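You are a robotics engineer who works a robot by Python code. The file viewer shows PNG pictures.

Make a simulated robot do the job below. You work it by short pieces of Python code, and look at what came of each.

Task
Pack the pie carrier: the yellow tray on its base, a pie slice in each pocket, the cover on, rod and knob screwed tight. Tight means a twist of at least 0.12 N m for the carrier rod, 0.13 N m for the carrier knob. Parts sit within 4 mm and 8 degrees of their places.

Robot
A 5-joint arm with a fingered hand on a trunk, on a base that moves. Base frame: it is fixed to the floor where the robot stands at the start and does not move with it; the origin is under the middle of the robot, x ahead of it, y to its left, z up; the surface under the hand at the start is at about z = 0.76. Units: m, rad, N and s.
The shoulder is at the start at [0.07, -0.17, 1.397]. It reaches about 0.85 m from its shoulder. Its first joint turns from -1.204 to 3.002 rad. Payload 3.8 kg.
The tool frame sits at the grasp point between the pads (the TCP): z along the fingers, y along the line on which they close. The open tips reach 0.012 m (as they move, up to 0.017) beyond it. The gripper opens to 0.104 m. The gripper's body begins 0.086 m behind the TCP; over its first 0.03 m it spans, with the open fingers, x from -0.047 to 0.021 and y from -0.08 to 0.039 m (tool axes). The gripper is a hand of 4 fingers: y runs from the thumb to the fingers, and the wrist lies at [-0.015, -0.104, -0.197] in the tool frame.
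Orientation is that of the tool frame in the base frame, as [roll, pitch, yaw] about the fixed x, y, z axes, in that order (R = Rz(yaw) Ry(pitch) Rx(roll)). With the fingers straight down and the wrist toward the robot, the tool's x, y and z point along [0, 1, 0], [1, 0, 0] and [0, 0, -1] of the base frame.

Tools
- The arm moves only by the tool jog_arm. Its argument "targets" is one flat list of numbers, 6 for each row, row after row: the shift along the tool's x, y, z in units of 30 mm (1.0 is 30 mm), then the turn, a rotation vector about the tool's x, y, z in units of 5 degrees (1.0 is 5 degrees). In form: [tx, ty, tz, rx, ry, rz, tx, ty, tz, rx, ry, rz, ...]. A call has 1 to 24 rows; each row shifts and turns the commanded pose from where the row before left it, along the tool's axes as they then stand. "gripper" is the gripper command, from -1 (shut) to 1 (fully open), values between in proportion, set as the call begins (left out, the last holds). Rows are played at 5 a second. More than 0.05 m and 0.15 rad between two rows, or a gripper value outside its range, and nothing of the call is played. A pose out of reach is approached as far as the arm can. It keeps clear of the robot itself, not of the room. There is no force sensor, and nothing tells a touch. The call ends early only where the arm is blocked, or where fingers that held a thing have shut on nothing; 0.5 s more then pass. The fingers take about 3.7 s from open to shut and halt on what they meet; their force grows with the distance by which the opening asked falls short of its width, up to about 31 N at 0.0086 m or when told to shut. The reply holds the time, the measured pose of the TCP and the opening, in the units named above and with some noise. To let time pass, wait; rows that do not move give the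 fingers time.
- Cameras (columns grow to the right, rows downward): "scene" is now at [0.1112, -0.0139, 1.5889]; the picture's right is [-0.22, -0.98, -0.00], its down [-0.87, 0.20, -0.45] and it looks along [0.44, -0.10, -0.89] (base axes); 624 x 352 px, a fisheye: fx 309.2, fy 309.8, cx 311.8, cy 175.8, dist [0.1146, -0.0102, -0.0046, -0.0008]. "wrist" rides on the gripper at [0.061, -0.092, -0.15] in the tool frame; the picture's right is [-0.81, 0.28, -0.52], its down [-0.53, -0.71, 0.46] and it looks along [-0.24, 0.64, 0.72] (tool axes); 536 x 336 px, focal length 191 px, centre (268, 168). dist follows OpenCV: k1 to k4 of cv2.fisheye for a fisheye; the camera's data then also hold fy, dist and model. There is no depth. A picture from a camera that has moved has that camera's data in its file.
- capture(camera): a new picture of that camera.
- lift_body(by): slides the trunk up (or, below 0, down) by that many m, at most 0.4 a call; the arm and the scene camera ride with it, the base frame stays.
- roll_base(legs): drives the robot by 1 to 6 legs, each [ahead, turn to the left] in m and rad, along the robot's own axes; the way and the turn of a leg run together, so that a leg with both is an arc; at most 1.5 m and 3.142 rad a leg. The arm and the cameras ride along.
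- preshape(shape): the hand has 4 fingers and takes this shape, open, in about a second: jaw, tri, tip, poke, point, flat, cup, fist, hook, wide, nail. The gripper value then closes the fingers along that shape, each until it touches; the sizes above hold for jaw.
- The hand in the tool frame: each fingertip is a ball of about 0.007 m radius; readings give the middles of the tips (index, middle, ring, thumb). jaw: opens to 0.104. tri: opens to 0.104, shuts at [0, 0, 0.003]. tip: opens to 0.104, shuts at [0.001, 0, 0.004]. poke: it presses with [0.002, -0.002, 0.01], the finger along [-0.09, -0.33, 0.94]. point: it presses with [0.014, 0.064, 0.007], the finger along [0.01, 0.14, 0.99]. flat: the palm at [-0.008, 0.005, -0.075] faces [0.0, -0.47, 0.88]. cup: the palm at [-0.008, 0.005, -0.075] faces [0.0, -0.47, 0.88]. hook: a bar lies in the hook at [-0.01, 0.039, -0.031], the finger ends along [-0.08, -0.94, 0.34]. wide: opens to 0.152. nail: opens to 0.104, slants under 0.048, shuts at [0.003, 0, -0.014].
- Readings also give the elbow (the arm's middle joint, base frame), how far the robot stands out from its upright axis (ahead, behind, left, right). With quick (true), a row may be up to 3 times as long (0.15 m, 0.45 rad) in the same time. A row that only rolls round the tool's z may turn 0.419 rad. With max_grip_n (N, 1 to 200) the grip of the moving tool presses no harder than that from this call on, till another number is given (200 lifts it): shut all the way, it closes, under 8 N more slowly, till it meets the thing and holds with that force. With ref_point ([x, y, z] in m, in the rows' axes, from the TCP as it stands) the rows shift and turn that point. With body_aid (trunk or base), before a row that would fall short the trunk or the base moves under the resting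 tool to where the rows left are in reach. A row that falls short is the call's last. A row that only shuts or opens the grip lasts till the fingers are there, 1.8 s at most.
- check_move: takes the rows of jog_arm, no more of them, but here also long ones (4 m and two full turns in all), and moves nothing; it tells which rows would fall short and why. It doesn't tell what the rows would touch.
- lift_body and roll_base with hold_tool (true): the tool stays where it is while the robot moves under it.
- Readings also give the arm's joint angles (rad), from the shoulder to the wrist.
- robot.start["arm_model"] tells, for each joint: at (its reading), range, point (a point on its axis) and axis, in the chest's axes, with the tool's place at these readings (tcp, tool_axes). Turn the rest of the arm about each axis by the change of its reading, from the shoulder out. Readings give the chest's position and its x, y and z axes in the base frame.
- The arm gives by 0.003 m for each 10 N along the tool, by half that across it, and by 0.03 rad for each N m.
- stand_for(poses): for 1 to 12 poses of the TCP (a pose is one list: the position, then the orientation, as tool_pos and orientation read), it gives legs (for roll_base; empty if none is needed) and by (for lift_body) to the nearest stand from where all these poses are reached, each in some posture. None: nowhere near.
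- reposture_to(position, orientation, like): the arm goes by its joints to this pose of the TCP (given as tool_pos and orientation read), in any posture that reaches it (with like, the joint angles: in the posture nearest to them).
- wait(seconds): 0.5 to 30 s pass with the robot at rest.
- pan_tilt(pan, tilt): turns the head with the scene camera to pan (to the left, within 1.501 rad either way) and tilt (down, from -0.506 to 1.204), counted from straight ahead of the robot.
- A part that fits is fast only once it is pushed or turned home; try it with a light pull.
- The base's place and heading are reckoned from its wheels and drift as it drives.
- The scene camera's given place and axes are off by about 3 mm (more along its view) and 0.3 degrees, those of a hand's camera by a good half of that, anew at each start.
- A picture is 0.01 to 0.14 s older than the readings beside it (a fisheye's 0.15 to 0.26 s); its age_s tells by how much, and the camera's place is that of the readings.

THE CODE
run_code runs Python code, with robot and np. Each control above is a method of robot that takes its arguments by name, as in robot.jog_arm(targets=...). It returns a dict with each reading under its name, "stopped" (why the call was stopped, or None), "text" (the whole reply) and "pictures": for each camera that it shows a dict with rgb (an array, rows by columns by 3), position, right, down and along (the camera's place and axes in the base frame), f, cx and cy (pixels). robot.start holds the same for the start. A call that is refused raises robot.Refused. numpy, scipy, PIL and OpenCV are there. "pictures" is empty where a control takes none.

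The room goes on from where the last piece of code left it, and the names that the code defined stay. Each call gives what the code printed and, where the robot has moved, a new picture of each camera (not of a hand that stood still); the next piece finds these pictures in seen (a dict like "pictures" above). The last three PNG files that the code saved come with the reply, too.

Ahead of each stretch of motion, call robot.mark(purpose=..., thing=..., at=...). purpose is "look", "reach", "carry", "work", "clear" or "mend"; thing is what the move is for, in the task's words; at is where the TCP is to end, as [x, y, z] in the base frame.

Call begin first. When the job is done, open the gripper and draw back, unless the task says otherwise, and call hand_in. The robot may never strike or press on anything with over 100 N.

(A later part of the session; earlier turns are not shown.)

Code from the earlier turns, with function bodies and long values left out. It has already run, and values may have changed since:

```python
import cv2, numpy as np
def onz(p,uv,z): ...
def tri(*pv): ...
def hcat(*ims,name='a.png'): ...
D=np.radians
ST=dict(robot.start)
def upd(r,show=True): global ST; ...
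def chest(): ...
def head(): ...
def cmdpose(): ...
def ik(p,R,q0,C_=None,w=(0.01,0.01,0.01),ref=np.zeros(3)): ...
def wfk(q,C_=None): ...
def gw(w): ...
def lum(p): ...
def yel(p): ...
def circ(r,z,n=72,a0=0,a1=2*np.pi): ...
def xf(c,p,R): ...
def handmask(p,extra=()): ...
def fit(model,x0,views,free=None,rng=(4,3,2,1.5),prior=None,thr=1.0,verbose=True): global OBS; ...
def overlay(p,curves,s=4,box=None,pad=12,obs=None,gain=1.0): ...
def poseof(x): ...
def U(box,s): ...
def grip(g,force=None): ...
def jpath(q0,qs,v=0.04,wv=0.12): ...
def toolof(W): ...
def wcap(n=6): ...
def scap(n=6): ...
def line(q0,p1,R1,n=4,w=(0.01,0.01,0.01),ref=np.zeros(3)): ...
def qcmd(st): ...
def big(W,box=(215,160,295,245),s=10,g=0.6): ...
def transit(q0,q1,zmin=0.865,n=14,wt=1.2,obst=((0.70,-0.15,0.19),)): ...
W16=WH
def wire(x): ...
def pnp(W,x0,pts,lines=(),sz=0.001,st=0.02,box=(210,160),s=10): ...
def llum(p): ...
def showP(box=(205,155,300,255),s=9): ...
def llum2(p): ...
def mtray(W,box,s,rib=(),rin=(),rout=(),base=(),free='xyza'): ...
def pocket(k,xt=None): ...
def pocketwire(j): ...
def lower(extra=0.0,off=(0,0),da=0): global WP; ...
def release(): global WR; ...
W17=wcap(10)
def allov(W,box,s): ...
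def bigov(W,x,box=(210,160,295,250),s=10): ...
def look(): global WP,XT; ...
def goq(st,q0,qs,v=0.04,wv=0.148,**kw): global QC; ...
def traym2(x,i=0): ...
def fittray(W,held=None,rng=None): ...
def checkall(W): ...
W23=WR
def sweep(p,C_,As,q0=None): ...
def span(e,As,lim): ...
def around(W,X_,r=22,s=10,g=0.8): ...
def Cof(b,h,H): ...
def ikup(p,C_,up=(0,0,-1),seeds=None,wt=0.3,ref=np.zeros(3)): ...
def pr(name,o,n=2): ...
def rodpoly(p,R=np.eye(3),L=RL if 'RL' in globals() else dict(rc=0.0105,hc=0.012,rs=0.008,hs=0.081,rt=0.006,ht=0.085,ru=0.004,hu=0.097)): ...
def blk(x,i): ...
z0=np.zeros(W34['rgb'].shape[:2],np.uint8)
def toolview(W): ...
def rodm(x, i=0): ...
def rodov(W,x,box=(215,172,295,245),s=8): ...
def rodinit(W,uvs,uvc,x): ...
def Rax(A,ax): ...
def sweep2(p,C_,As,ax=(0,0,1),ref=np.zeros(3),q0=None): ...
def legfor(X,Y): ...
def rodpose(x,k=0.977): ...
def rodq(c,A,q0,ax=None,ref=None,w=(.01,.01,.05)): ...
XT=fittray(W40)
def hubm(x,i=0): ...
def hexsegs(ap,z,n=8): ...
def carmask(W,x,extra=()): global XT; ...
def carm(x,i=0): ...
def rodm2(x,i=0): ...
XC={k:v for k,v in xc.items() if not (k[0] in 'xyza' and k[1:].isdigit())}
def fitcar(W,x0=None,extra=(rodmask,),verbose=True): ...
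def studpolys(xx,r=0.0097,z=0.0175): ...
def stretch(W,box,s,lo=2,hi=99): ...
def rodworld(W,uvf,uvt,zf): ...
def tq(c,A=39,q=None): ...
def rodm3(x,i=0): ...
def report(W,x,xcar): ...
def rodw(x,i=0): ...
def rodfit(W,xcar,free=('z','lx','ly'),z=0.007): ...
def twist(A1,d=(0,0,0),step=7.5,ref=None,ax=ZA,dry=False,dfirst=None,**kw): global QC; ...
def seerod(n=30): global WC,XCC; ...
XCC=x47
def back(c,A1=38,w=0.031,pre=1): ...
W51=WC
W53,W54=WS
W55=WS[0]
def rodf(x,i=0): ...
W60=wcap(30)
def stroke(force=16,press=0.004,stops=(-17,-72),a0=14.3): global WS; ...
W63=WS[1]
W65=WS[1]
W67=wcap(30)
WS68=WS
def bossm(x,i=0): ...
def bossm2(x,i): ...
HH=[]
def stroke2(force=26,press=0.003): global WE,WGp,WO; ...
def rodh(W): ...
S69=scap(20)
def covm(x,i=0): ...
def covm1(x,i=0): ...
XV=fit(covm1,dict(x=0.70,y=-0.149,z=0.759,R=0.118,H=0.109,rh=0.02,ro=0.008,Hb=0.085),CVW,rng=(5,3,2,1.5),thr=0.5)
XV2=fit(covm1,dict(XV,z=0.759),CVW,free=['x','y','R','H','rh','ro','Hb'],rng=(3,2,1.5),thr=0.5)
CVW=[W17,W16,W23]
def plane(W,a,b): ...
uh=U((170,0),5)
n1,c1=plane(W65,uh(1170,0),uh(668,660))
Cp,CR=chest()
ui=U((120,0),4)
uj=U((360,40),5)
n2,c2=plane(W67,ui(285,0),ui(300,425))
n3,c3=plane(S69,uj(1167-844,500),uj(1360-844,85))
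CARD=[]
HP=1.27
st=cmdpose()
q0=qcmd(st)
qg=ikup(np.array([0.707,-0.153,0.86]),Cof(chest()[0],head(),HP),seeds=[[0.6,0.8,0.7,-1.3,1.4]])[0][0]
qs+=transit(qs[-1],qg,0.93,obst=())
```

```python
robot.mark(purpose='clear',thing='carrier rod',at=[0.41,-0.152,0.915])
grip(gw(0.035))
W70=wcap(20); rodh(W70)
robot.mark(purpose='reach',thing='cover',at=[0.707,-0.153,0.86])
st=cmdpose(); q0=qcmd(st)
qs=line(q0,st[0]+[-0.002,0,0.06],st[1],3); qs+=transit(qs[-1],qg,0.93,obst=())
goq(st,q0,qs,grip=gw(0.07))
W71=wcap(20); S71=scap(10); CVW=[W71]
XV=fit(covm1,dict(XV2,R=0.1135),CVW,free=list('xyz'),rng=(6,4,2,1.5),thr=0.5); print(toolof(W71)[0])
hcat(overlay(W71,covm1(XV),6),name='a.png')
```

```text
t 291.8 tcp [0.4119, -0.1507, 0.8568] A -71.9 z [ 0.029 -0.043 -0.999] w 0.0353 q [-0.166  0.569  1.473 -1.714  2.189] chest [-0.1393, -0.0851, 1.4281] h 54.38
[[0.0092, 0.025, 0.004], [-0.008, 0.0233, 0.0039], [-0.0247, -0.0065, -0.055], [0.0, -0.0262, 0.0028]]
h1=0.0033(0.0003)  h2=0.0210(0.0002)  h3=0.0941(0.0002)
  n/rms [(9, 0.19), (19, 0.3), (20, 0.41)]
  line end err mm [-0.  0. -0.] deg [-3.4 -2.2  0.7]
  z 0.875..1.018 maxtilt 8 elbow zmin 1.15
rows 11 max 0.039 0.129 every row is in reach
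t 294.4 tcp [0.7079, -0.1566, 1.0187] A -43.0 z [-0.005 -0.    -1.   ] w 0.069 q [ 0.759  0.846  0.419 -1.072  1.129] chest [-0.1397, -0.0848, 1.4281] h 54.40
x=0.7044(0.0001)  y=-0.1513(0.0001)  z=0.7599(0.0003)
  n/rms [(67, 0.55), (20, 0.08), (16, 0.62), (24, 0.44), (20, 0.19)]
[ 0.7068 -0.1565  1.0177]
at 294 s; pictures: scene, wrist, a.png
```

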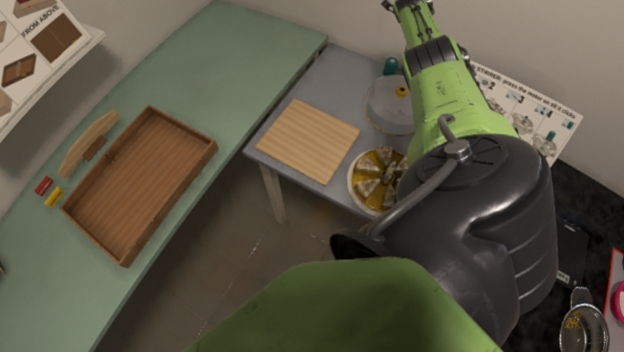

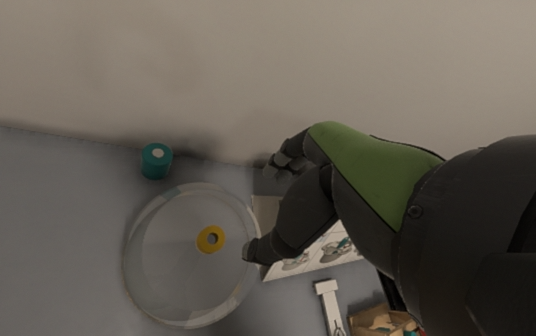

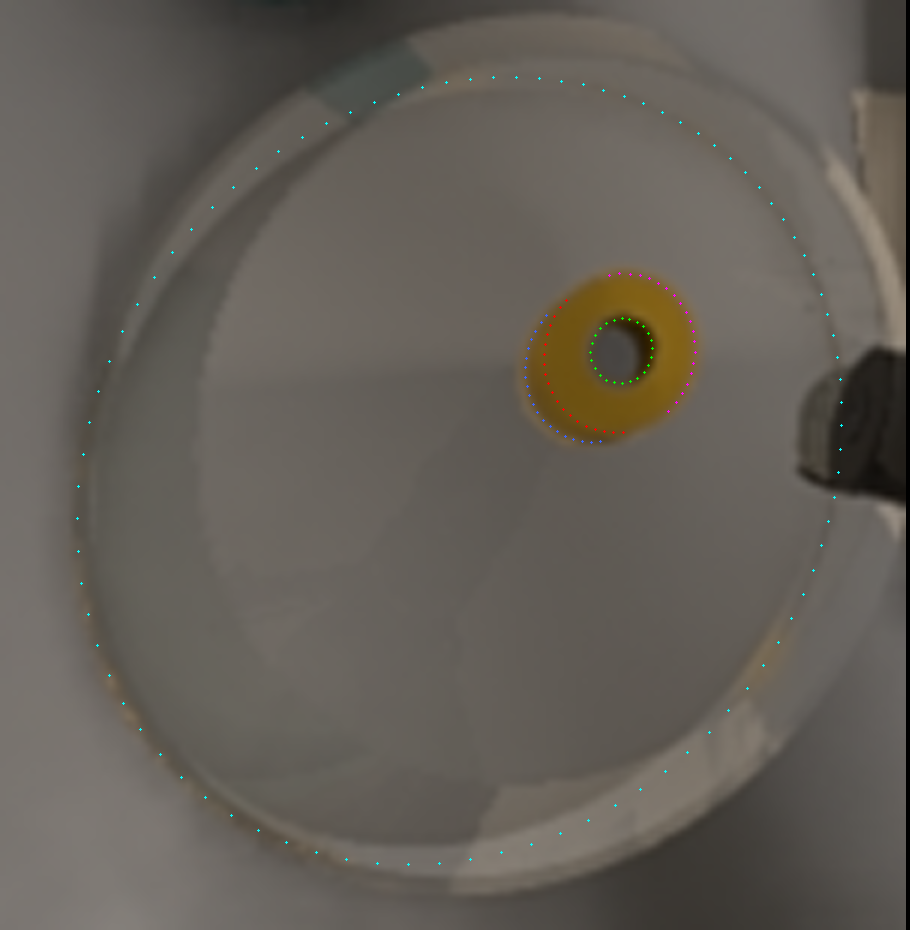

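```python
upd(robot.lift_body(by=-0.146))
W72=wcap(20); CVW=[W72]
def hubc(x,i=0): return covm1(x,i)[1:]
x72=fit(covm1,XV,CVW,free=list('xyz'),rng=(6,4,2,1.5),thr=0.5); print(toolof(W72)[0],ST['fingertips'])
CVW=[W72,W71]
def cov2(x,i): return covm1(dict(x,x=x['x']+i*x['dx'],y=x['y']+i*x['dy']),i)
xj=fit(cov2,dict(x72,dx=0,dy=0),[dict(W72,mask=z0),W71],rng=(3,2,1.5),thr=0.5,prior={'dx':(0,0.0003),'dy':(0,0.0003)})
hcat(overlay(W72,covm1(xj),4),name='a.png'); hcat(big(W72,(225,150,315,270),8),name='b.png')
```

```text
t 296.5 tcp [0.7071, -0.1572, 0.8731] A -43.0 z [-0.003 -0.    -1.   ] w 0.069 q [ 0.757  0.846  0.421 -1.072  1.131] chest [-0.1406, -0.0863, 1.2821] h 54.41
x=0.7049(0.0001)  y=-0.1525(0.0001)  z=0.7612(0.0001)
  n/rms [(55, 0.46), (12, 0.27), (12, 0.91), (21, 0.76), (17, 0.16)]
[ 0.7078 -0.1573  0.872 ] [[0.0084, 0.0421, 0.0041], [-0.0088, 0.0424, 0.0037], [-0.0247, -0.0065, -0.055], [-0.0009, -0.0433, 0.003]]
x=0.7047(0.0001)  y=-0.1516(0.0002)  z=0.7626(0.0006)  R=0.1126(0.0002)  H=0.1048(0.0003)  rh=0.0190(0.0001)  ro=0.0085(0.0001)  Hb=0.0861(0.0004)  dx=-0.0005(0.0001)  dy=0.0011(0.0001)
  n/rms [(65, 0.42), (20, 0.16), (14, 0.89), (17, 0.15), (20, 0.15), (63, 0.48), (20, 0.08), (16, 0.69), (24, 0.15), (20, 0.13)]
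at 297 s; pictures: scene, wrist, a.png, b.png
```

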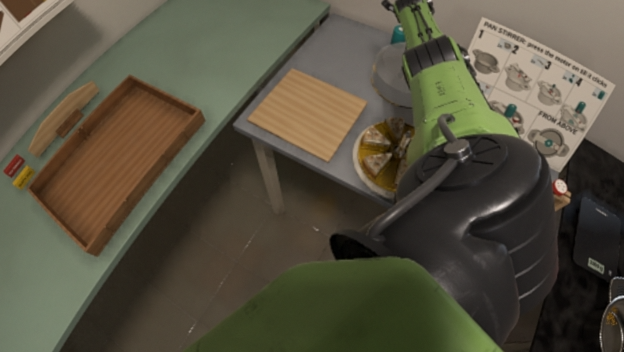

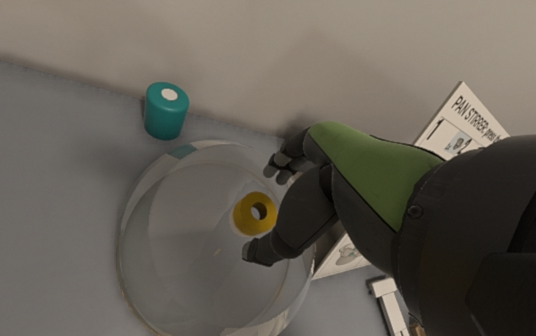

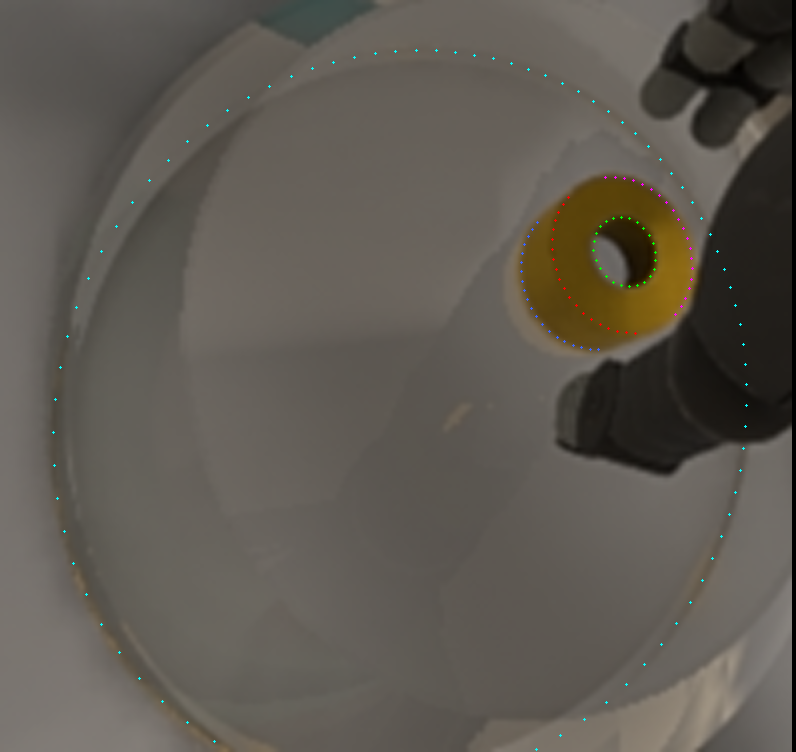

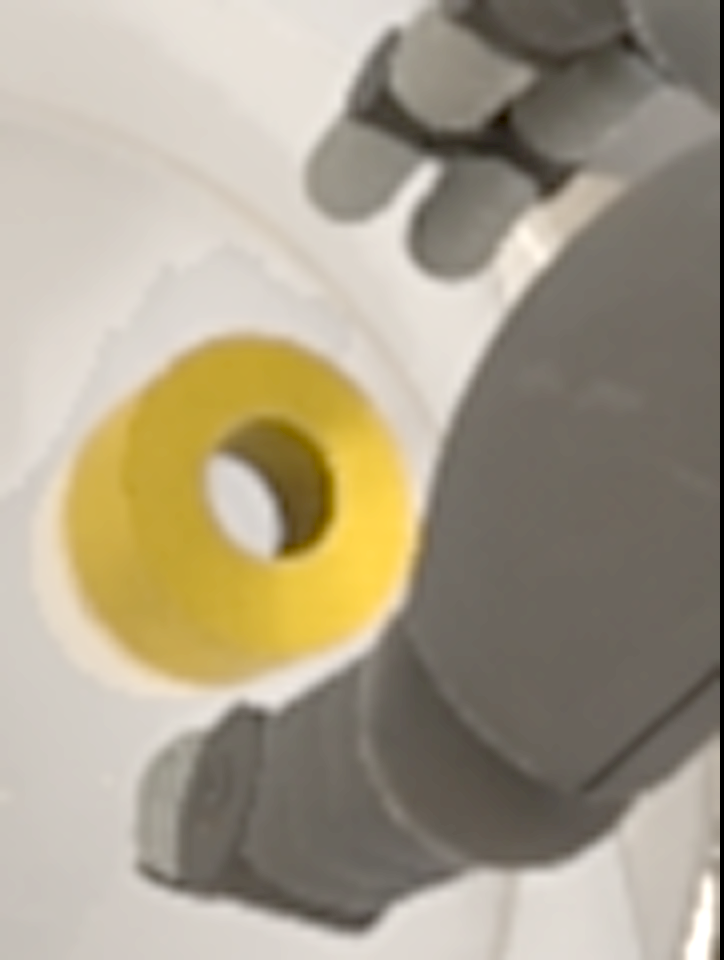

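```python
XV=dict(xj)
st=cmdpose(); q0=qcmd(st)
o=ikup(st[0]+[-0.0017,0.007,-0.0072],chest(),seeds=[q0]); pr('g',o)
goq(st,q0,[o[0][0]],v=0.005,grip=gw(0.054))
W73=wcap(10); CVW=[W73]; x73=fit(covm1,XV,[dict(W73,mask=z0)],free=list('xyz'),rng=(4,2,1.5),thr=0.5); tp,tR=toolof(W73)
hc=tR.T@(poseof(x73)[0]+[0,0,XV['H']]-tp); print('hub top in hand',hc)
if np.hypot(hc[0]+0.002,hc[1])<0.003:
    grip(-1,15)
W74=wcap(10)
hcat(big(W73,(225,150,315,270),7),big(W74,(225,150,315,270),7),name='b.png')
```

```text
g [ 0.75  0.83  0.42 -1.04  1.12] ep 0.0000 tilt err 0.0 A -41
  z 0.864..0.870 maxtilt 0 elbow zmin 1.13
rows 4 max 0.004 0.013 every row is in reach
t 297.8 tcp [0.7081, -0.1483, 0.8635] A -40.9 z [-0.003 -0.003 -1.   ] w 0.0527 q [ 0.754  0.833  0.408 -1.04   1.112] chest [-0.1403, -0.0863, 1.2822] h 54.41
x=0.7043(0.0001)  y=-0.1509(0.0001)  z=0.7623(0.0001)
  n/rms [(69, 0.5), (13, 0.62), (11, 0.9), (19, 0.37), (20, 0.27)]
hub top in hand [-0.003  -0.0005 -0.0039]
t 299.3 tcp [0.7082, -0.1485, 0.8636] A -40.9 z [-0.002 -0.001 -1.   ] w 0.0319 q [ 0.754  0.833  0.408 -1.038  1.112] chest [-0.1403, -0.0863, 1.2822] h 54.41
[[0.0097, 0.0213, 0.004], [-0.0093, 0.0225, 0.0044], [-0.0254, -0.0071, -0.0599], [-0.0003, -0.0263, 0.0033]]
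at 299 s; pictures: scene, wrist, b.png
```

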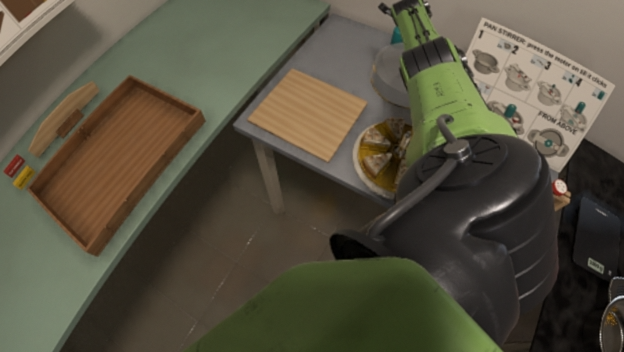

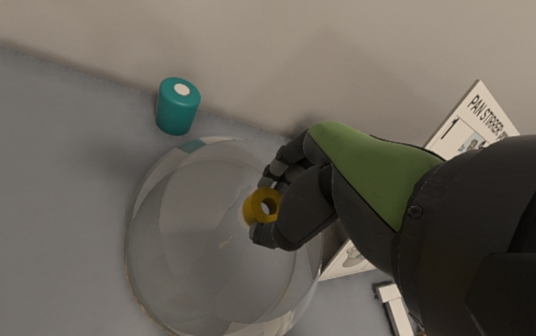

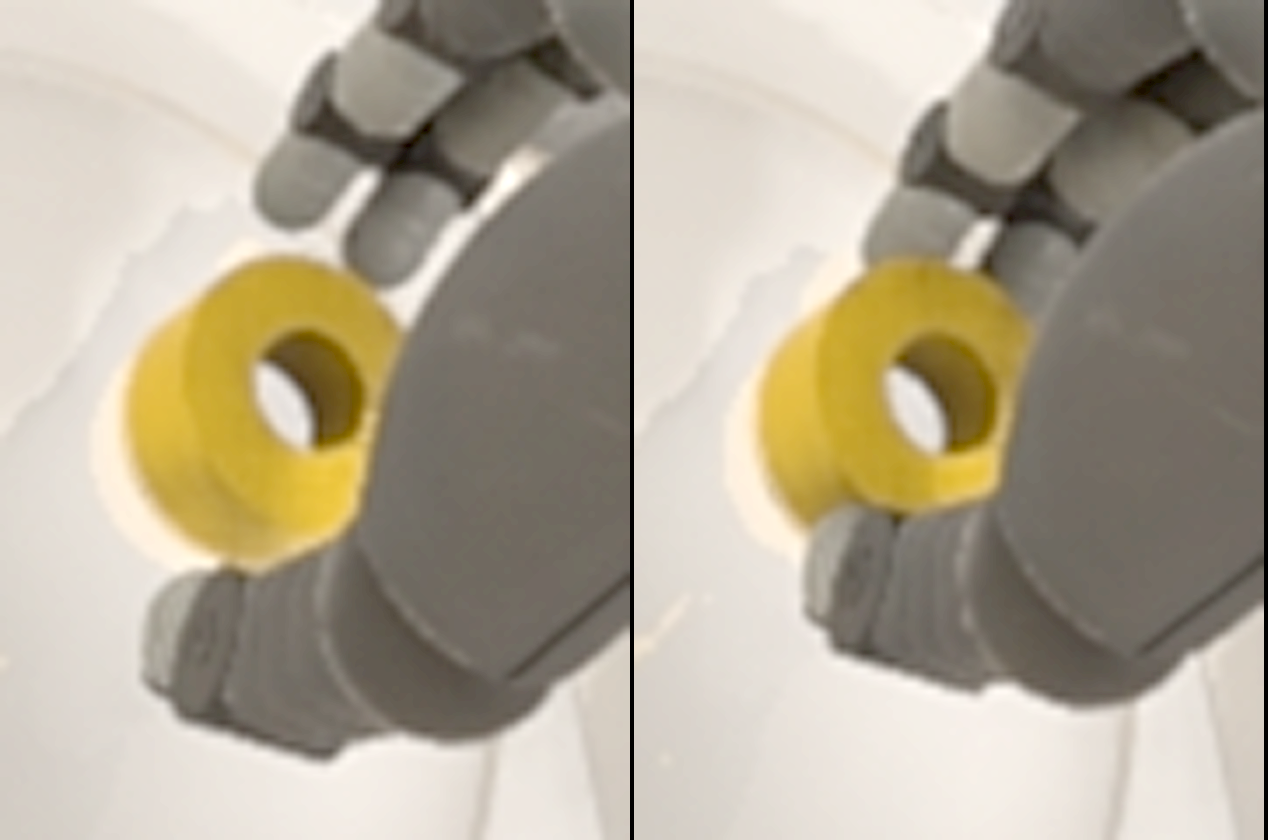

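```python
robot.mark(purpose='carry',thing='cover',at=[0.407,-0.152,0.874])
upd(robot.lift_body(by=0.202))
W75=wcap(10)
hcat(big(W74,(115,120,335,336),4),big(W75,(115,120,335,336),4),name='b.png')
print(ST['fingertips'])
HC=np.array([-0.0027,-0.0008,-0.004])
st=cmdpose(); q0=qcmd(st)
o=ikup(np.array([0.407,-0.152,1.011]),chest(),ref=HC); pr('p',o,1); qp=o[0][0]
qs=transit(q0,qp,1.01,wt=6,obst=((0.71,-0.29,0.14),))
goq(st,q0,qs,v=0.03,dry=True)
```

```text
t 302.1 tcp [0.7068, -0.1504, 1.0623] A -40.9 z [-0.003 -0.003 -1.   ] w 0.0302 q [ 0.752  0.833  0.41  -1.038  1.114] chest [-0.1387, -0.0851, 1.4839] h 54.41
[[0.0083, 0.0213, 0.0033], [-0.0093, 0.0225, 0.0044], [-0.0247, -0.0044, -0.0659], [-0.0006, -0.0262, 0.0032]]
   p [-1.02  1.38  2.01 -0.92  2.11] ep 0.0000 tilt err 0.0 A 5
  z 1.007..1.059 maxtilt 4 elbow zmin 1.22
    [ 0.699 -0.14   1.059] A -42 tilt 0 [ 0.7   0.82  0.5  -1.11  1.18]
    [ 0.68  -0.121  1.047] A -45 tilt 0 [ 0.61  0.78  0.65 -1.22  1.28]
    [ 0.658 -0.105  1.037] A -47 tilt 0 [ 0.52  0.76  0.79 -1.31  1.37]
    [ 0.635 -0.09   1.028] A -47 tilt 1 [ 0.44  0.73  0.92 -1.4   1.44]
    [ 0.609 -0.077  1.02 ] A -47 tilt 1 [ 0.36  0.71  1.06 -1.47  1.5 ]
    [ 0.582 -0.067  1.015] A -46 tilt 1 [ 0.27  0.69  1.2  -1.53  1.54]
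    [ 0.554 -0.059  1.011] A -44 tilt 1 [ 0.19  0.68  1.34 -1.58  1.56]
    [ 0.526 -0.055  1.01 ] A -41 tilt 1 [ 0.09  0.67  1.49 -1.61  1.58]
    [ 0.496 -0.056  1.009] A -36 tilt 2 [-0.02  0.67  1.63 -1.63  1.59]
    [ 0.468 -0.062  1.009] A -30 tilt 2 [-0.14  0.7   1.77 -1.6   1.59]
    [ 0.442 -0.074  1.009] A -23 tilt 3 [-0.29  0.74  1.9  -1.53  1.61]
    [ 0.422 -0.09   1.009] A -15 tilt 4 [-0.45  0.82  1.99 -1.42  1.64]
    [ 0.407 -0.108  1.01 ] A -7 tilt 4 [-0.63  0.94  2.05 -1.27  1.72]
    [ 0.4   -0.126  1.01 ] A 0 tilt 3 [-0.8   1.12  2.06 -1.11  1.85]
    [ 0.405 -0.144  1.008] A 4 tilt 1 [-0.97  1.32  2.02 -0.96  2.04]
    [ 0.408 -0.149  1.007] A 5 tilt 0 [-1.02  1.38  2.01 -0.92  2.11]
rows 16 max 0.029 0.144 every row is in reach
at 302 s; pictures: scene, wrist, b.png
```

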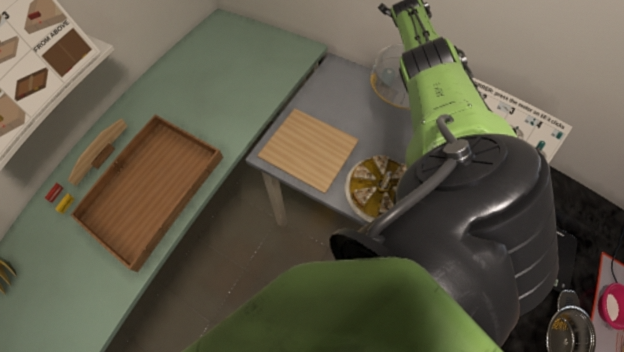

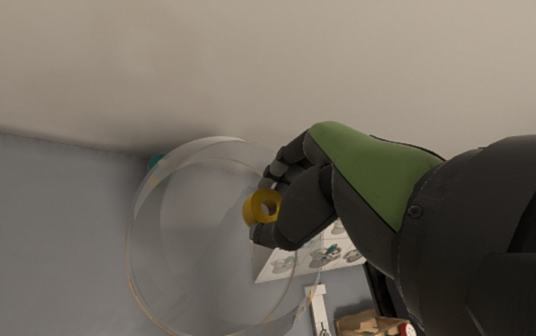

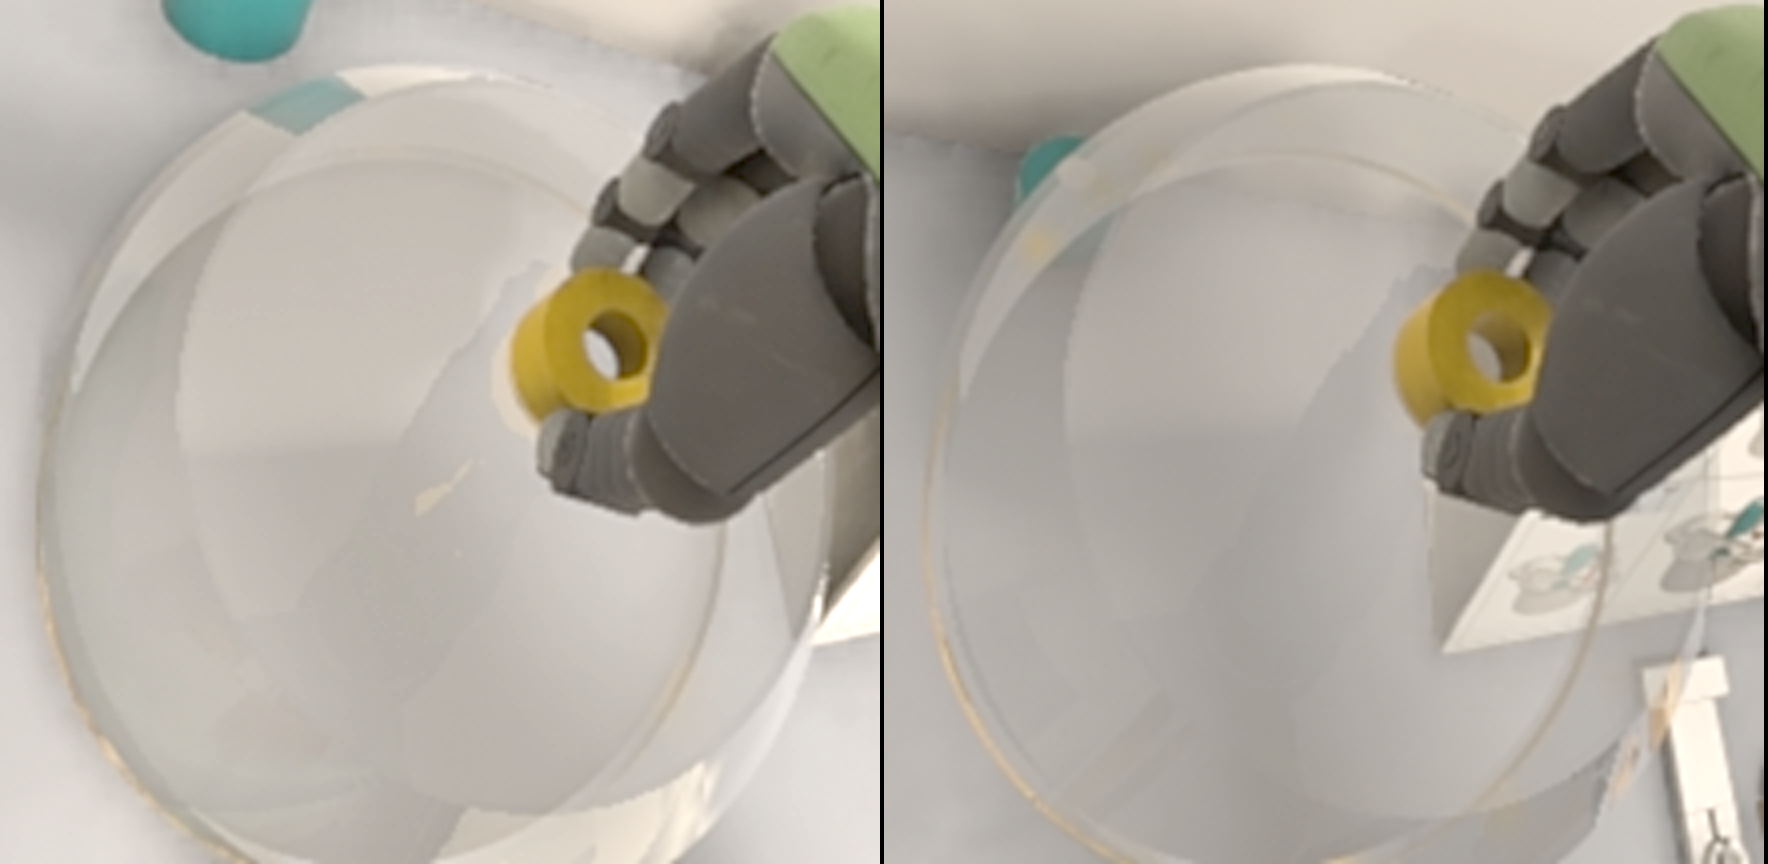

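```python
qm=ik(wfk(qp)[0]+[0,0,0.006],wfk(qp)[1],qp)[0]
qs=transit(q0,qm,1.022,wt=2.5,obst=((0.71,-0.29,0.14),))[:-1]+[qp]
rim=circ(0.114,0.101,120)[0]+[HC[0],HC[1],0]; clr=[];cc=[]
cardl=np.array([np.array(CARD[0])+t_*(np.array(CARD[-1])-np.array(CARD[0])) for t_ in np.linspace(0,1.15,30)])
for q in jpath(q0,qs,0.005,0.03):
    p,R=wfk(q); P=rim@R.T+p; d=np.hypot(P[:,0]-0.407,P[:,1]+0.152)
    if d.min()<0.015: clr.append(P[d.argmin(),2]-0.891-0.003)
    m_=cardl[:,2]>P[:,2].min()-0.01; cc.append(np.hypot(*(cardl[m_,:2]-P.mean(0)[:2]).T).min()-0.115)
print(np.round(clr,3),min(cc),max(wfk(q)[0][1] for q in qs))
assert min(clr)>0.008 and min(cc)>0.015
goq(st,q0,qs,v=0.03,wv=0.13)
W76=wcap(20); print(ST['fingertips'])
x76=fitcar(W76,dict(XC,x=0.407,y=-0.152),extra=([(238,190),(285,185),(285,230),(238,230)],))
hcat(big(W76,(115,120,335,336),5),name='b.png')
```

```text
[0.012 0.011 0.011 0.011 0.011 0.011 0.01 ] 0.02554607208736563 -0.09478407997000063
  z 1.007..1.059 maxtilt 10 elbow zmin 1.24
rows 14 max 0.028 0.122 every row is in reach
t 305.4 tcp [0.4081, -0.1497, 1.0076] A 4.4 z [ 0.001  0.001 -1.   ] w 0.0302 q [-1.018  1.379  2.004 -0.922  2.117] chest [-0.1409, -0.0851, 1.4841] h 54.41
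[[0.0085, 0.0219, 0.0032], [-0.0093, 0.0225, 0.0044], [-0.0247, -0.0044, -0.0659], [-0.0006, -0.0262, 0.0032]]
x=0.4085(0.0001)  y=-0.1532(0.0001)  z=0.7821(0.0002)  a=15.3989(0.8115)
  n/rms [(64, 0.28), (35, 0.27), (39, 0.25), (40, 0.14)]
at 305 s; pictures: scene, wrist, b.png
```

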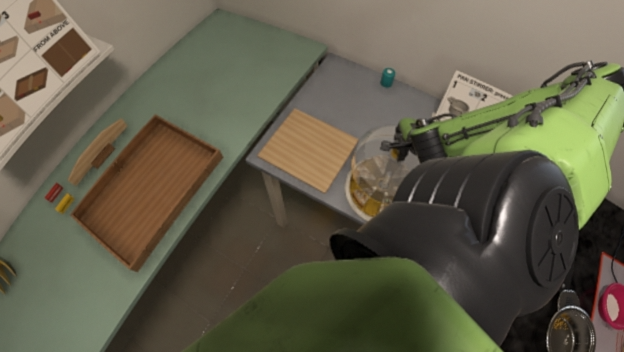

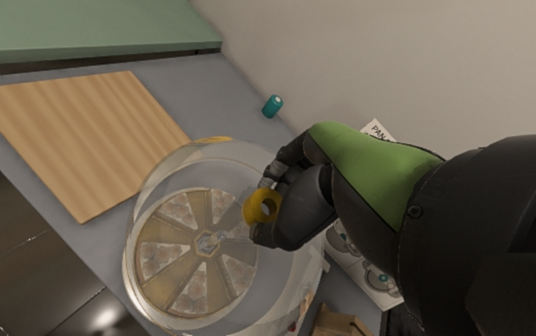

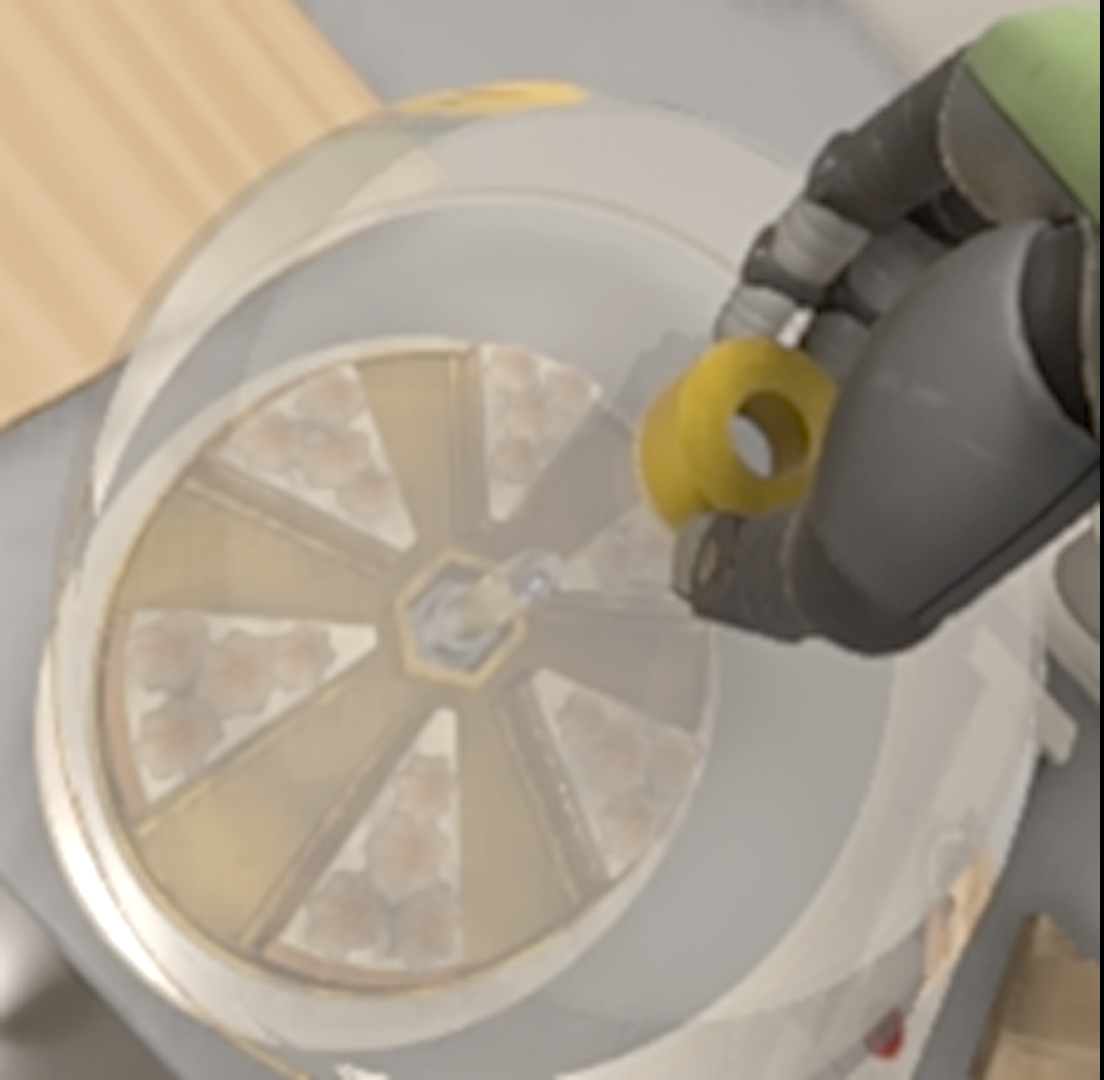

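```python
for W in (W70,HH[-1][0]):
    xx=fitcar(W,XCC); XT=dict(XT,**{k:xx[k] for k in 'xyz'},a=14.4); checkall(W)
def covfit(W,x0=None,free=('x','y','z','rx','ry')):
    global CVW
    CVW=[W]; tp,tR=toolof(W); p=tp+tR@(HC+[0,0,XV['H']]); up=-tR[:,2]
    m=handmask(W); m[180:226,235:279]=0
    x=fit(covm1,dict(XV,x=p[0],y=p[1],z=p[2],rx=-up[1],ry=up[0]),[dict(W,mask=m)],free=list(free),rng=(3,2,1.5),thr=0.5)
    p,R=poseof(x); print('  rim',p,'hub top',p+R[:,2]*x['H'],'in hand',tR.T@(p-tp),tR.T@(p+R[:,2]*x['H']-tp)); return x
for W in (W74,W75,W76): xv=covfit(W)
hcat(overlay(W76,covm1(xv)+carm(x76),5,gain=1.4),name='a.png')
```

```text
x=0.4056(0.0001)  y=-0.1514(0.0001)  z=0.7826(0.0002)  a=15.9516(0.9004)
  n/rms [(38, 0.4), (25, 0.39), (17, 0.16), (12, 0.24)]
x=0.3537(0.0002)  y=-0.0972(0.0003)  a=-45.4980(0.3868)
   -> 2 [-0.0007  0.0008  0.    ] 0.1
x=0.4772(0.0002)  y=-0.1327(0.0001)  a=-165.4238(0.2479)
   -> 0 [ 0.0004 -0.0003  0.    ] 0.2
x=0.4576(0.0003)  y=-0.2020(0.0002)  a=135.3120(0.4054)
   -> 5 [ 0.0017 -0.0017  0.    ] 0.9
x=0.4273(0.0001)  y=-0.0789(0.0001)  a=-106.3835(0.2983)
   -> 1 [-0.0013  0.0014  0.    ] -0.8
x=0.3316(0.0003)  y=-0.1704(0.0002)  a=15.8901(0.8999)
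   -> 3 [-0.0021  0.      0.    ] 1.5
x=0.3566(0.0000)  y=0.1239(0.0000)  a=74.6377(0.0000)
   -> 4 [0.3263 0.1212 0.    ] 0.2
x=0.4096(0.0000)  y=-0.1525(0.0001)  z=0.7820(0.0001)  a=14.8580(0.7503)
  n/rms [(35, 0.16), (24, 0.24), (21, 0.23), (21, 0.11)]
x=0.3586(0.0001)  y=-0.0990(0.0001)  a=-45.7144(0.2235)
   -> 2 [0.0004 0.001  0.    ] -0.1
x=0.4831(0.0003)  y=-0.1288(0.0007)  a=-161.7026(1.4546)
   -> 0 [-0.0028 -0.0047  0.    ] 3.9
x=0.0797(0.0053)  y=-0.1670(0.0003)  a=86.8926(0.0863)
   -> 5 [0.2947 0.2458 0.    ] -47.5
x=0.4290(0.0001)  y=-0.0803(0.0002)  a=-106.2118(0.3338)
   -> 1 [-0.0005 -0.0007  0.    ] -0.6
x=0.3370(0.0001)  y=-0.1726(0.0001)  a=14.2293(0.2979)
   -> 3 [-0.001  -0.0014  0.    ] -0.2
x=0.3907(0.0001)  y=-0.2259(0.0001)  a=75.8378(0.3220)
   -> 4 [-0.0014 -0.0015  0.    ] 1.4
x=0.7037(0.0001)  y=-0.1506(0.0001)  z=0.7625(0.0002)  rx=-0.0001(0.0013)  ry=0.0034(0.0011)
  n/rms [(56, 0.52), (6, 0.57), (10, 1.03), (18, 0.31), (16, 0.57)]
  rim [ 0.7037 -0.1506  0.7625] hub top [ 0.7041 -0.1506  0.8673] in hand [-0.0027 -0.0008  0.1008] [-0.0028 -0.001  -0.0039]
x=0.7040(0.0001)  y=-0.1515(0.0001)  z=0.9634(0.0002)  rx=-0.0072(0.0013)  ry=0.0029(0.0011)
  n/rms [(64, 0.45), (6, 0.56), (12, 1.05), (19, 0.75), (15, 0.48)]
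  rim [ 0.704  -0.1515  0.9634] hub top [ 0.7043 -0.1508  1.0682] in hand [-0.0036 -0.0012  0.1009] [-0.0032 -0.0017 -0.0038]
x=0.4077(0.0001)  y=-0.1542(0.0001)  z=0.9063(0.0002)  rx=-0.0075(0.0010)  ry=-0.0021(0.0012)
  n/rms [(61, 0.42), (6, 0.63), (15, 0.91), (19, 0.43), (15, 0.29)]
  rim [ 0.4077 -0.1542  0.9063] hub top [ 0.4075 -0.1534  1.0111] in hand [-0.0039 -0.0009  0.1011] [-0.0027 -0.0011 -0.0036]
at 305 s; pictures: a.png
```

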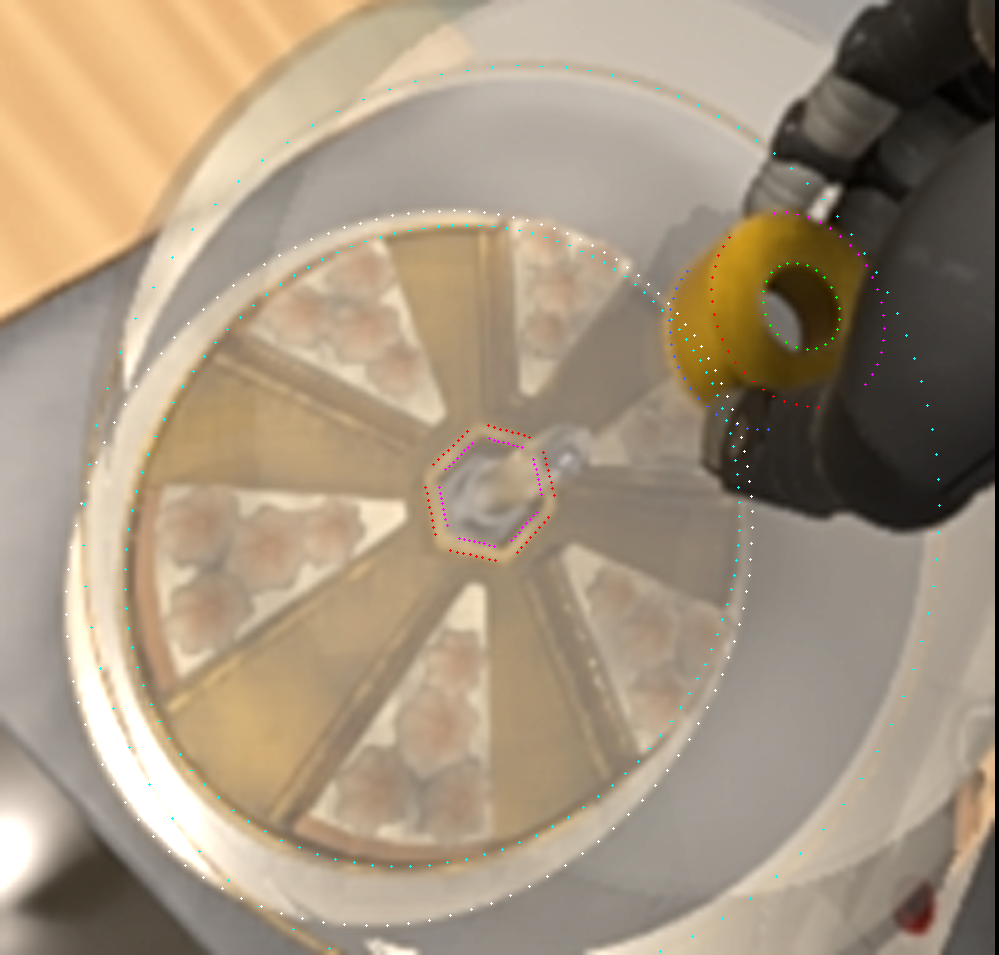

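```python
upd(robot.lift_body(by=-0.09))
hubmask=[(238,190),(285,185),(285,230),(238,230)]
def seecov():
    global WV,xcv,xv
    WV=wcap(20); xcv=fitcar(WV,dict(XC,x=0.408,y=-0.153),extra=(hubmask,)); xv=covfit(WV); p,R=poseof(xv); c=np.array([xcv['x'],xcv['y']-0.0003,xcv['z']])
    print('rim - car',np.round((p-c)*1000,1),'hub - car',np.round((p+R[:,2]*xv['H']-c)*1000,1),'cmd',cmdpose()[0],'tool',toolof(WV)[0],ST['fingertips'])
    hcat(overlay(WV,covm1(xv)+carm(xcv),4,gain=1.4),big(WV,(210,170,295,255),9),name='a.png')
seecov(); W77=WV
```

```text
t 307.0 tcp [0.4076, -0.1499, 0.9182] A 4.4 z [ 0.003  0.001 -1.   ] w 0.0302 q [-1.014  1.374  2.    -0.92   2.11 ] chest [-0.1409, -0.0848, 1.3954] h 54.41
x=0.4077(0.0000)  y=-0.1536(0.0001)  z=0.7815(0.0002)  a=15.4032(0.6812)
  n/rms [(38, 0.3), (32, 0.22), (42, 0.27), (40, 0.16)]
x=0.4070(0.0001)  y=-0.1541(0.0001)  z=0.8163(0.0002)  rx=-0.0074(0.0010)  ry=-0.0032(0.0012)
  n/rms [(62, 0.39), (6, 0.44), (12, 1.03), (21, 0.46), (15, 0.27)]
  rim [ 0.407  -0.1541  0.8163] hub top [ 0.4066 -0.1533  0.921 ] in hand [-0.0037 -0.001   0.101 ] [-0.0028 -0.0011 -0.0037]
rim - car [-0.7 -0.2 34.8] hub - car [ -1.    0.6 139.5] cmd [ 0.4083 -0.1499  0.9175] tool [ 0.4075 -0.1504  0.9173] [[0.0085, 0.0219, 0.0032], [-0.0093, 0.0225, 0.0044], [-0.0247, -0.0044, -0.0659], [-0.0006, -0.0262, 0.0032]]
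at 307 s; pictures: scene, wrist, a.png
```

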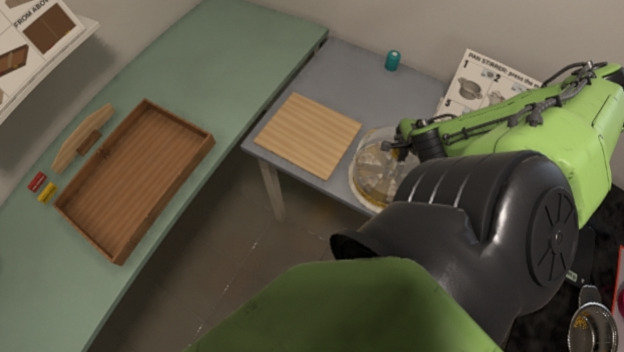

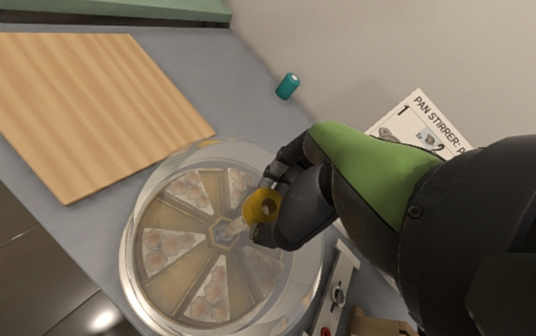

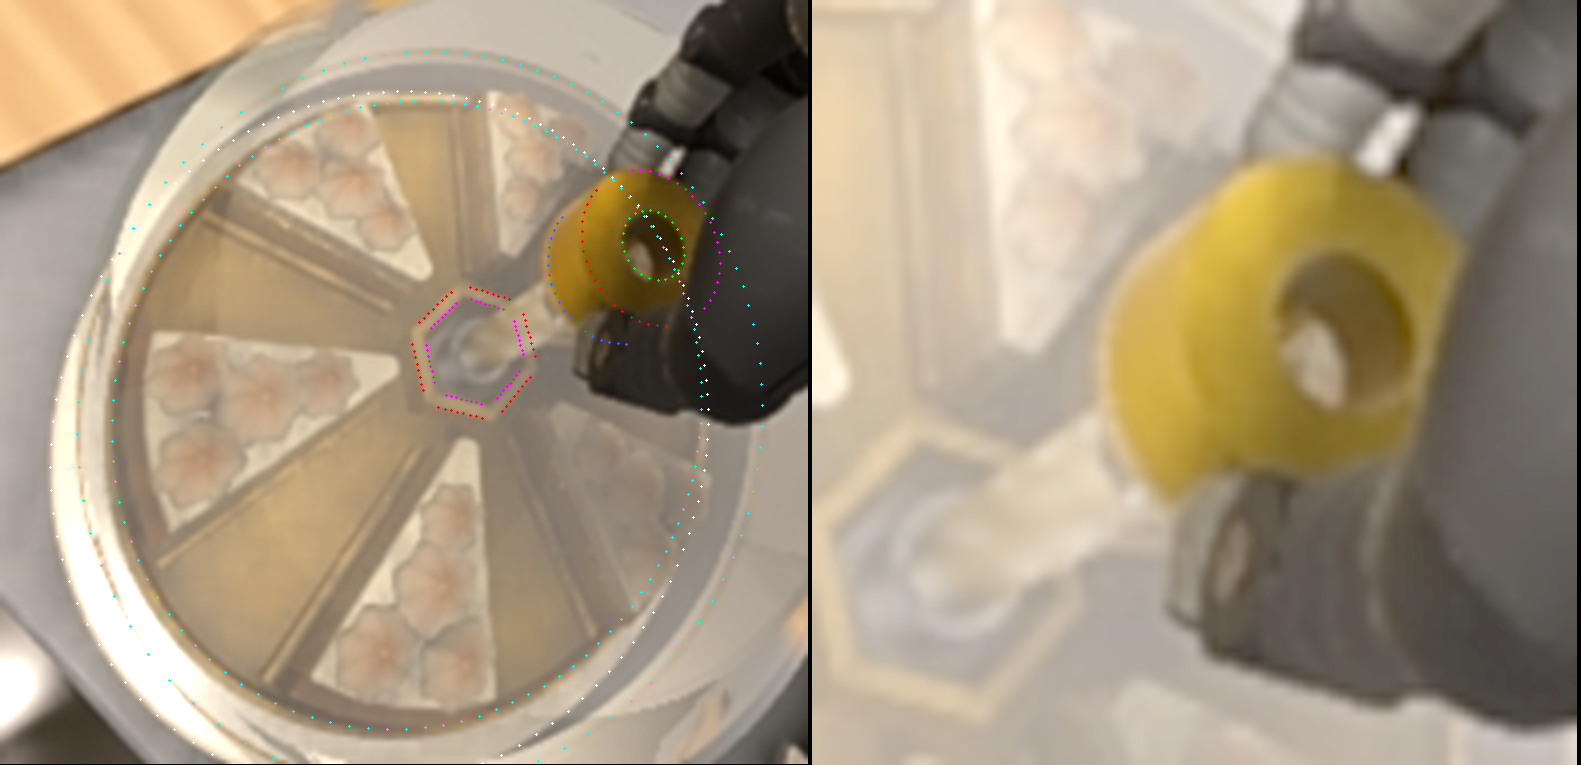

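```python
upd(robot.lift_body(by=-0.038))
seecov(); W78=WV
```

```text
t 308.0 tcp [0.4089, -0.1493, 0.8798] A 4.4 z [ 0.003 -0.001 -1.   ] w 0.0302 q [-1.018  1.381  2.004 -0.922  2.117] chest [-0.14, -0.0842, 1.3572] h 54.41
x=0.4080(0.0000)  y=-0.1536(0.0001)  z=0.7818(0.0002)  a=14.7295(0.7525)
  n/rms [(38, 0.27), (33, 0.19), (32, 0.27), (24, 0.21)]
x=0.4071(0.0001)  y=-0.1532(0.0001)  z=0.7775(0.0003)  rx=-0.0010(0.0014)  ry=0.0011(0.0020)
  n/rms [(45, 0.7), (7, 0.35), (12, 1.1), (22, 0.42), (16, 0.37)]
  rim [ 0.4071 -0.1532  0.7775] hub top [ 0.4072 -0.1531  0.8823] in hand [-0.0029 -0.001   0.1019] [-0.0028 -0.0009 -0.0029]
rim - car [-0.9  0.6 -4.3] hub - car [ -0.8   0.7 100.5] cmd [ 0.408  -0.1495  0.8797] tool [ 0.4078 -0.1503  0.8794] [[0.0083, 0.0223, 0.0038], [-0.0093, 0.0225, 0.0044], [-0.0247, -0.0044, -0.0659], [-0.0002, -0.0256, 0.0033]]
at 308 s; pictures: scene, wrist, a.png
```

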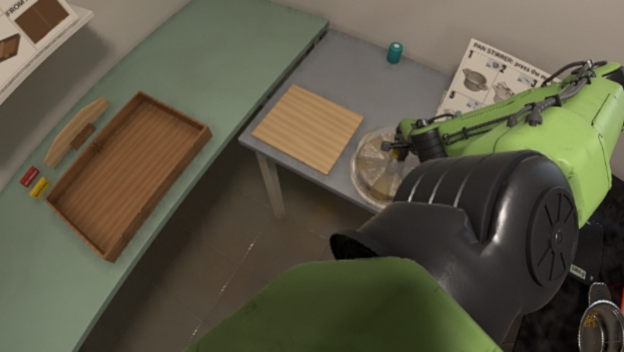

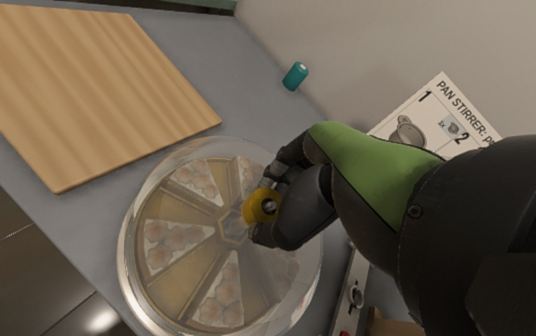

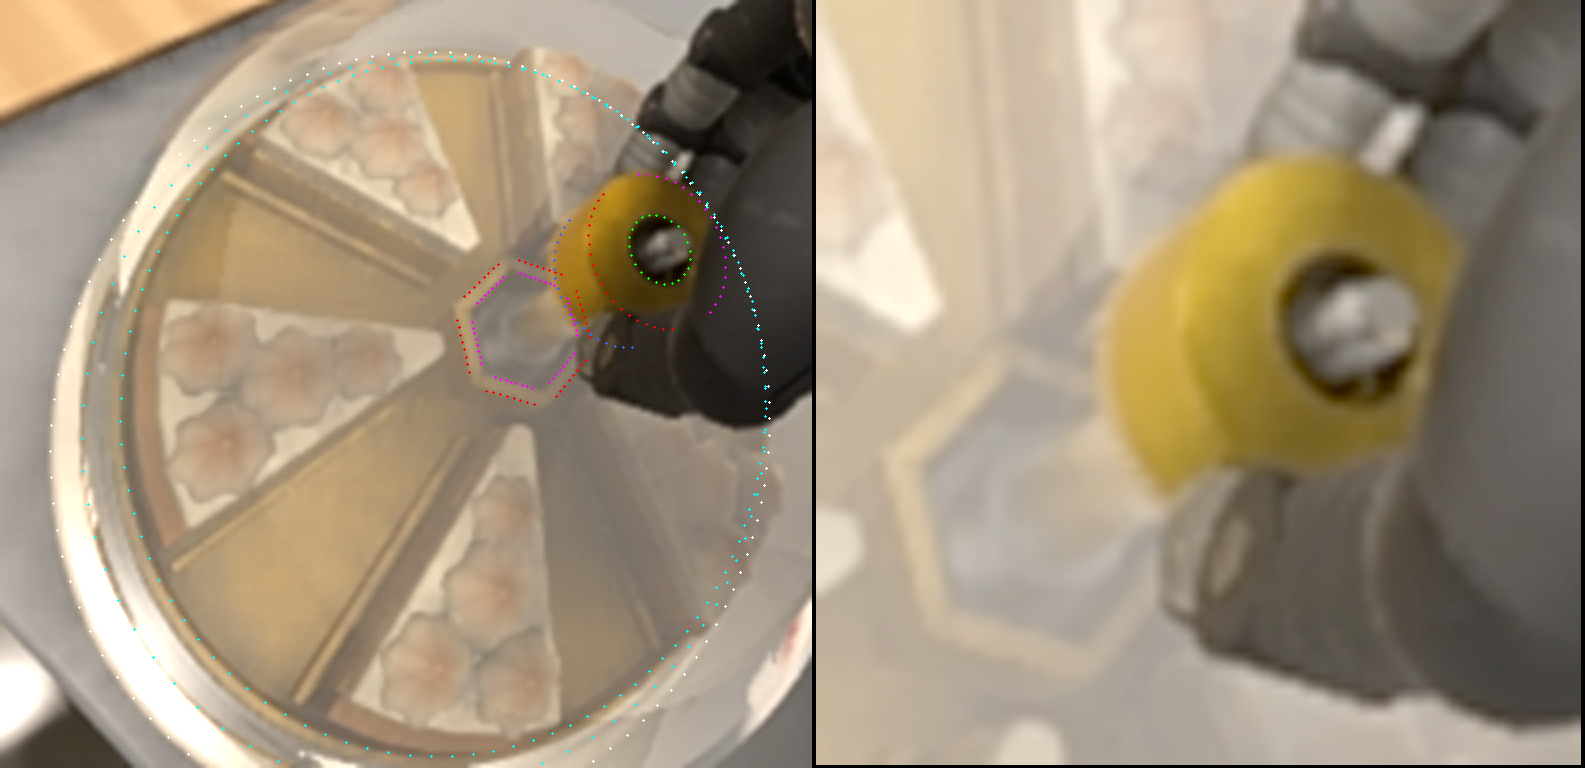

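```python
upd(robot.lift_body(by=-0.009))
seecov(); W79=WV
```

```text
t 308.7 tcp [0.4078, -0.1486, 0.8751] A 4.3 z [ 0.007  0.    -1.   ] w 0.0324 q [-1.028  1.403  2.005 -0.927  2.143] chest [-0.1437, -0.0854, 1.3469] h 54.38
x=0.4091(0.0000)  y=-0.1525(0.0001)  z=0.7821(0.0002)  a=14.8827(0.7685)
  n/rms [(41, 0.32), (28, 0.18), (26, 0.25), (23, 0.18)]
x=0.4092(0.0001)  y=-0.1520(0.0001)  z=0.7714(0.0002)  rx=0.0142(0.0013)  ry=0.0064(0.0017)
  n/rms [(50, 0.69), (6, 0.51), (13, 0.99), (22, 0.47), (17, 0.41)]
  rim [ 0.4092 -0.152   0.7714] hub top [ 0.4099 -0.1535  0.8762] in hand [-0.0031 -0.0008  0.1024] [-0.0046  0.0005 -0.0024]
rim - car [  0.1   0.7 -10.6] hub - car [ 0.8 -0.7 94.1] cmd [ 0.4086 -0.1498  0.8704] tool [ 0.4091 -0.1489  0.8738] [[0.0079, 0.0212, 0.0037], [-0.0088, 0.0214, 0.0032], [-0.0247, -0.0044, -0.0659], [0.0001, -0.0255, 0.0024]]
at 309 s; pictures: scene, wrist, a.png
```

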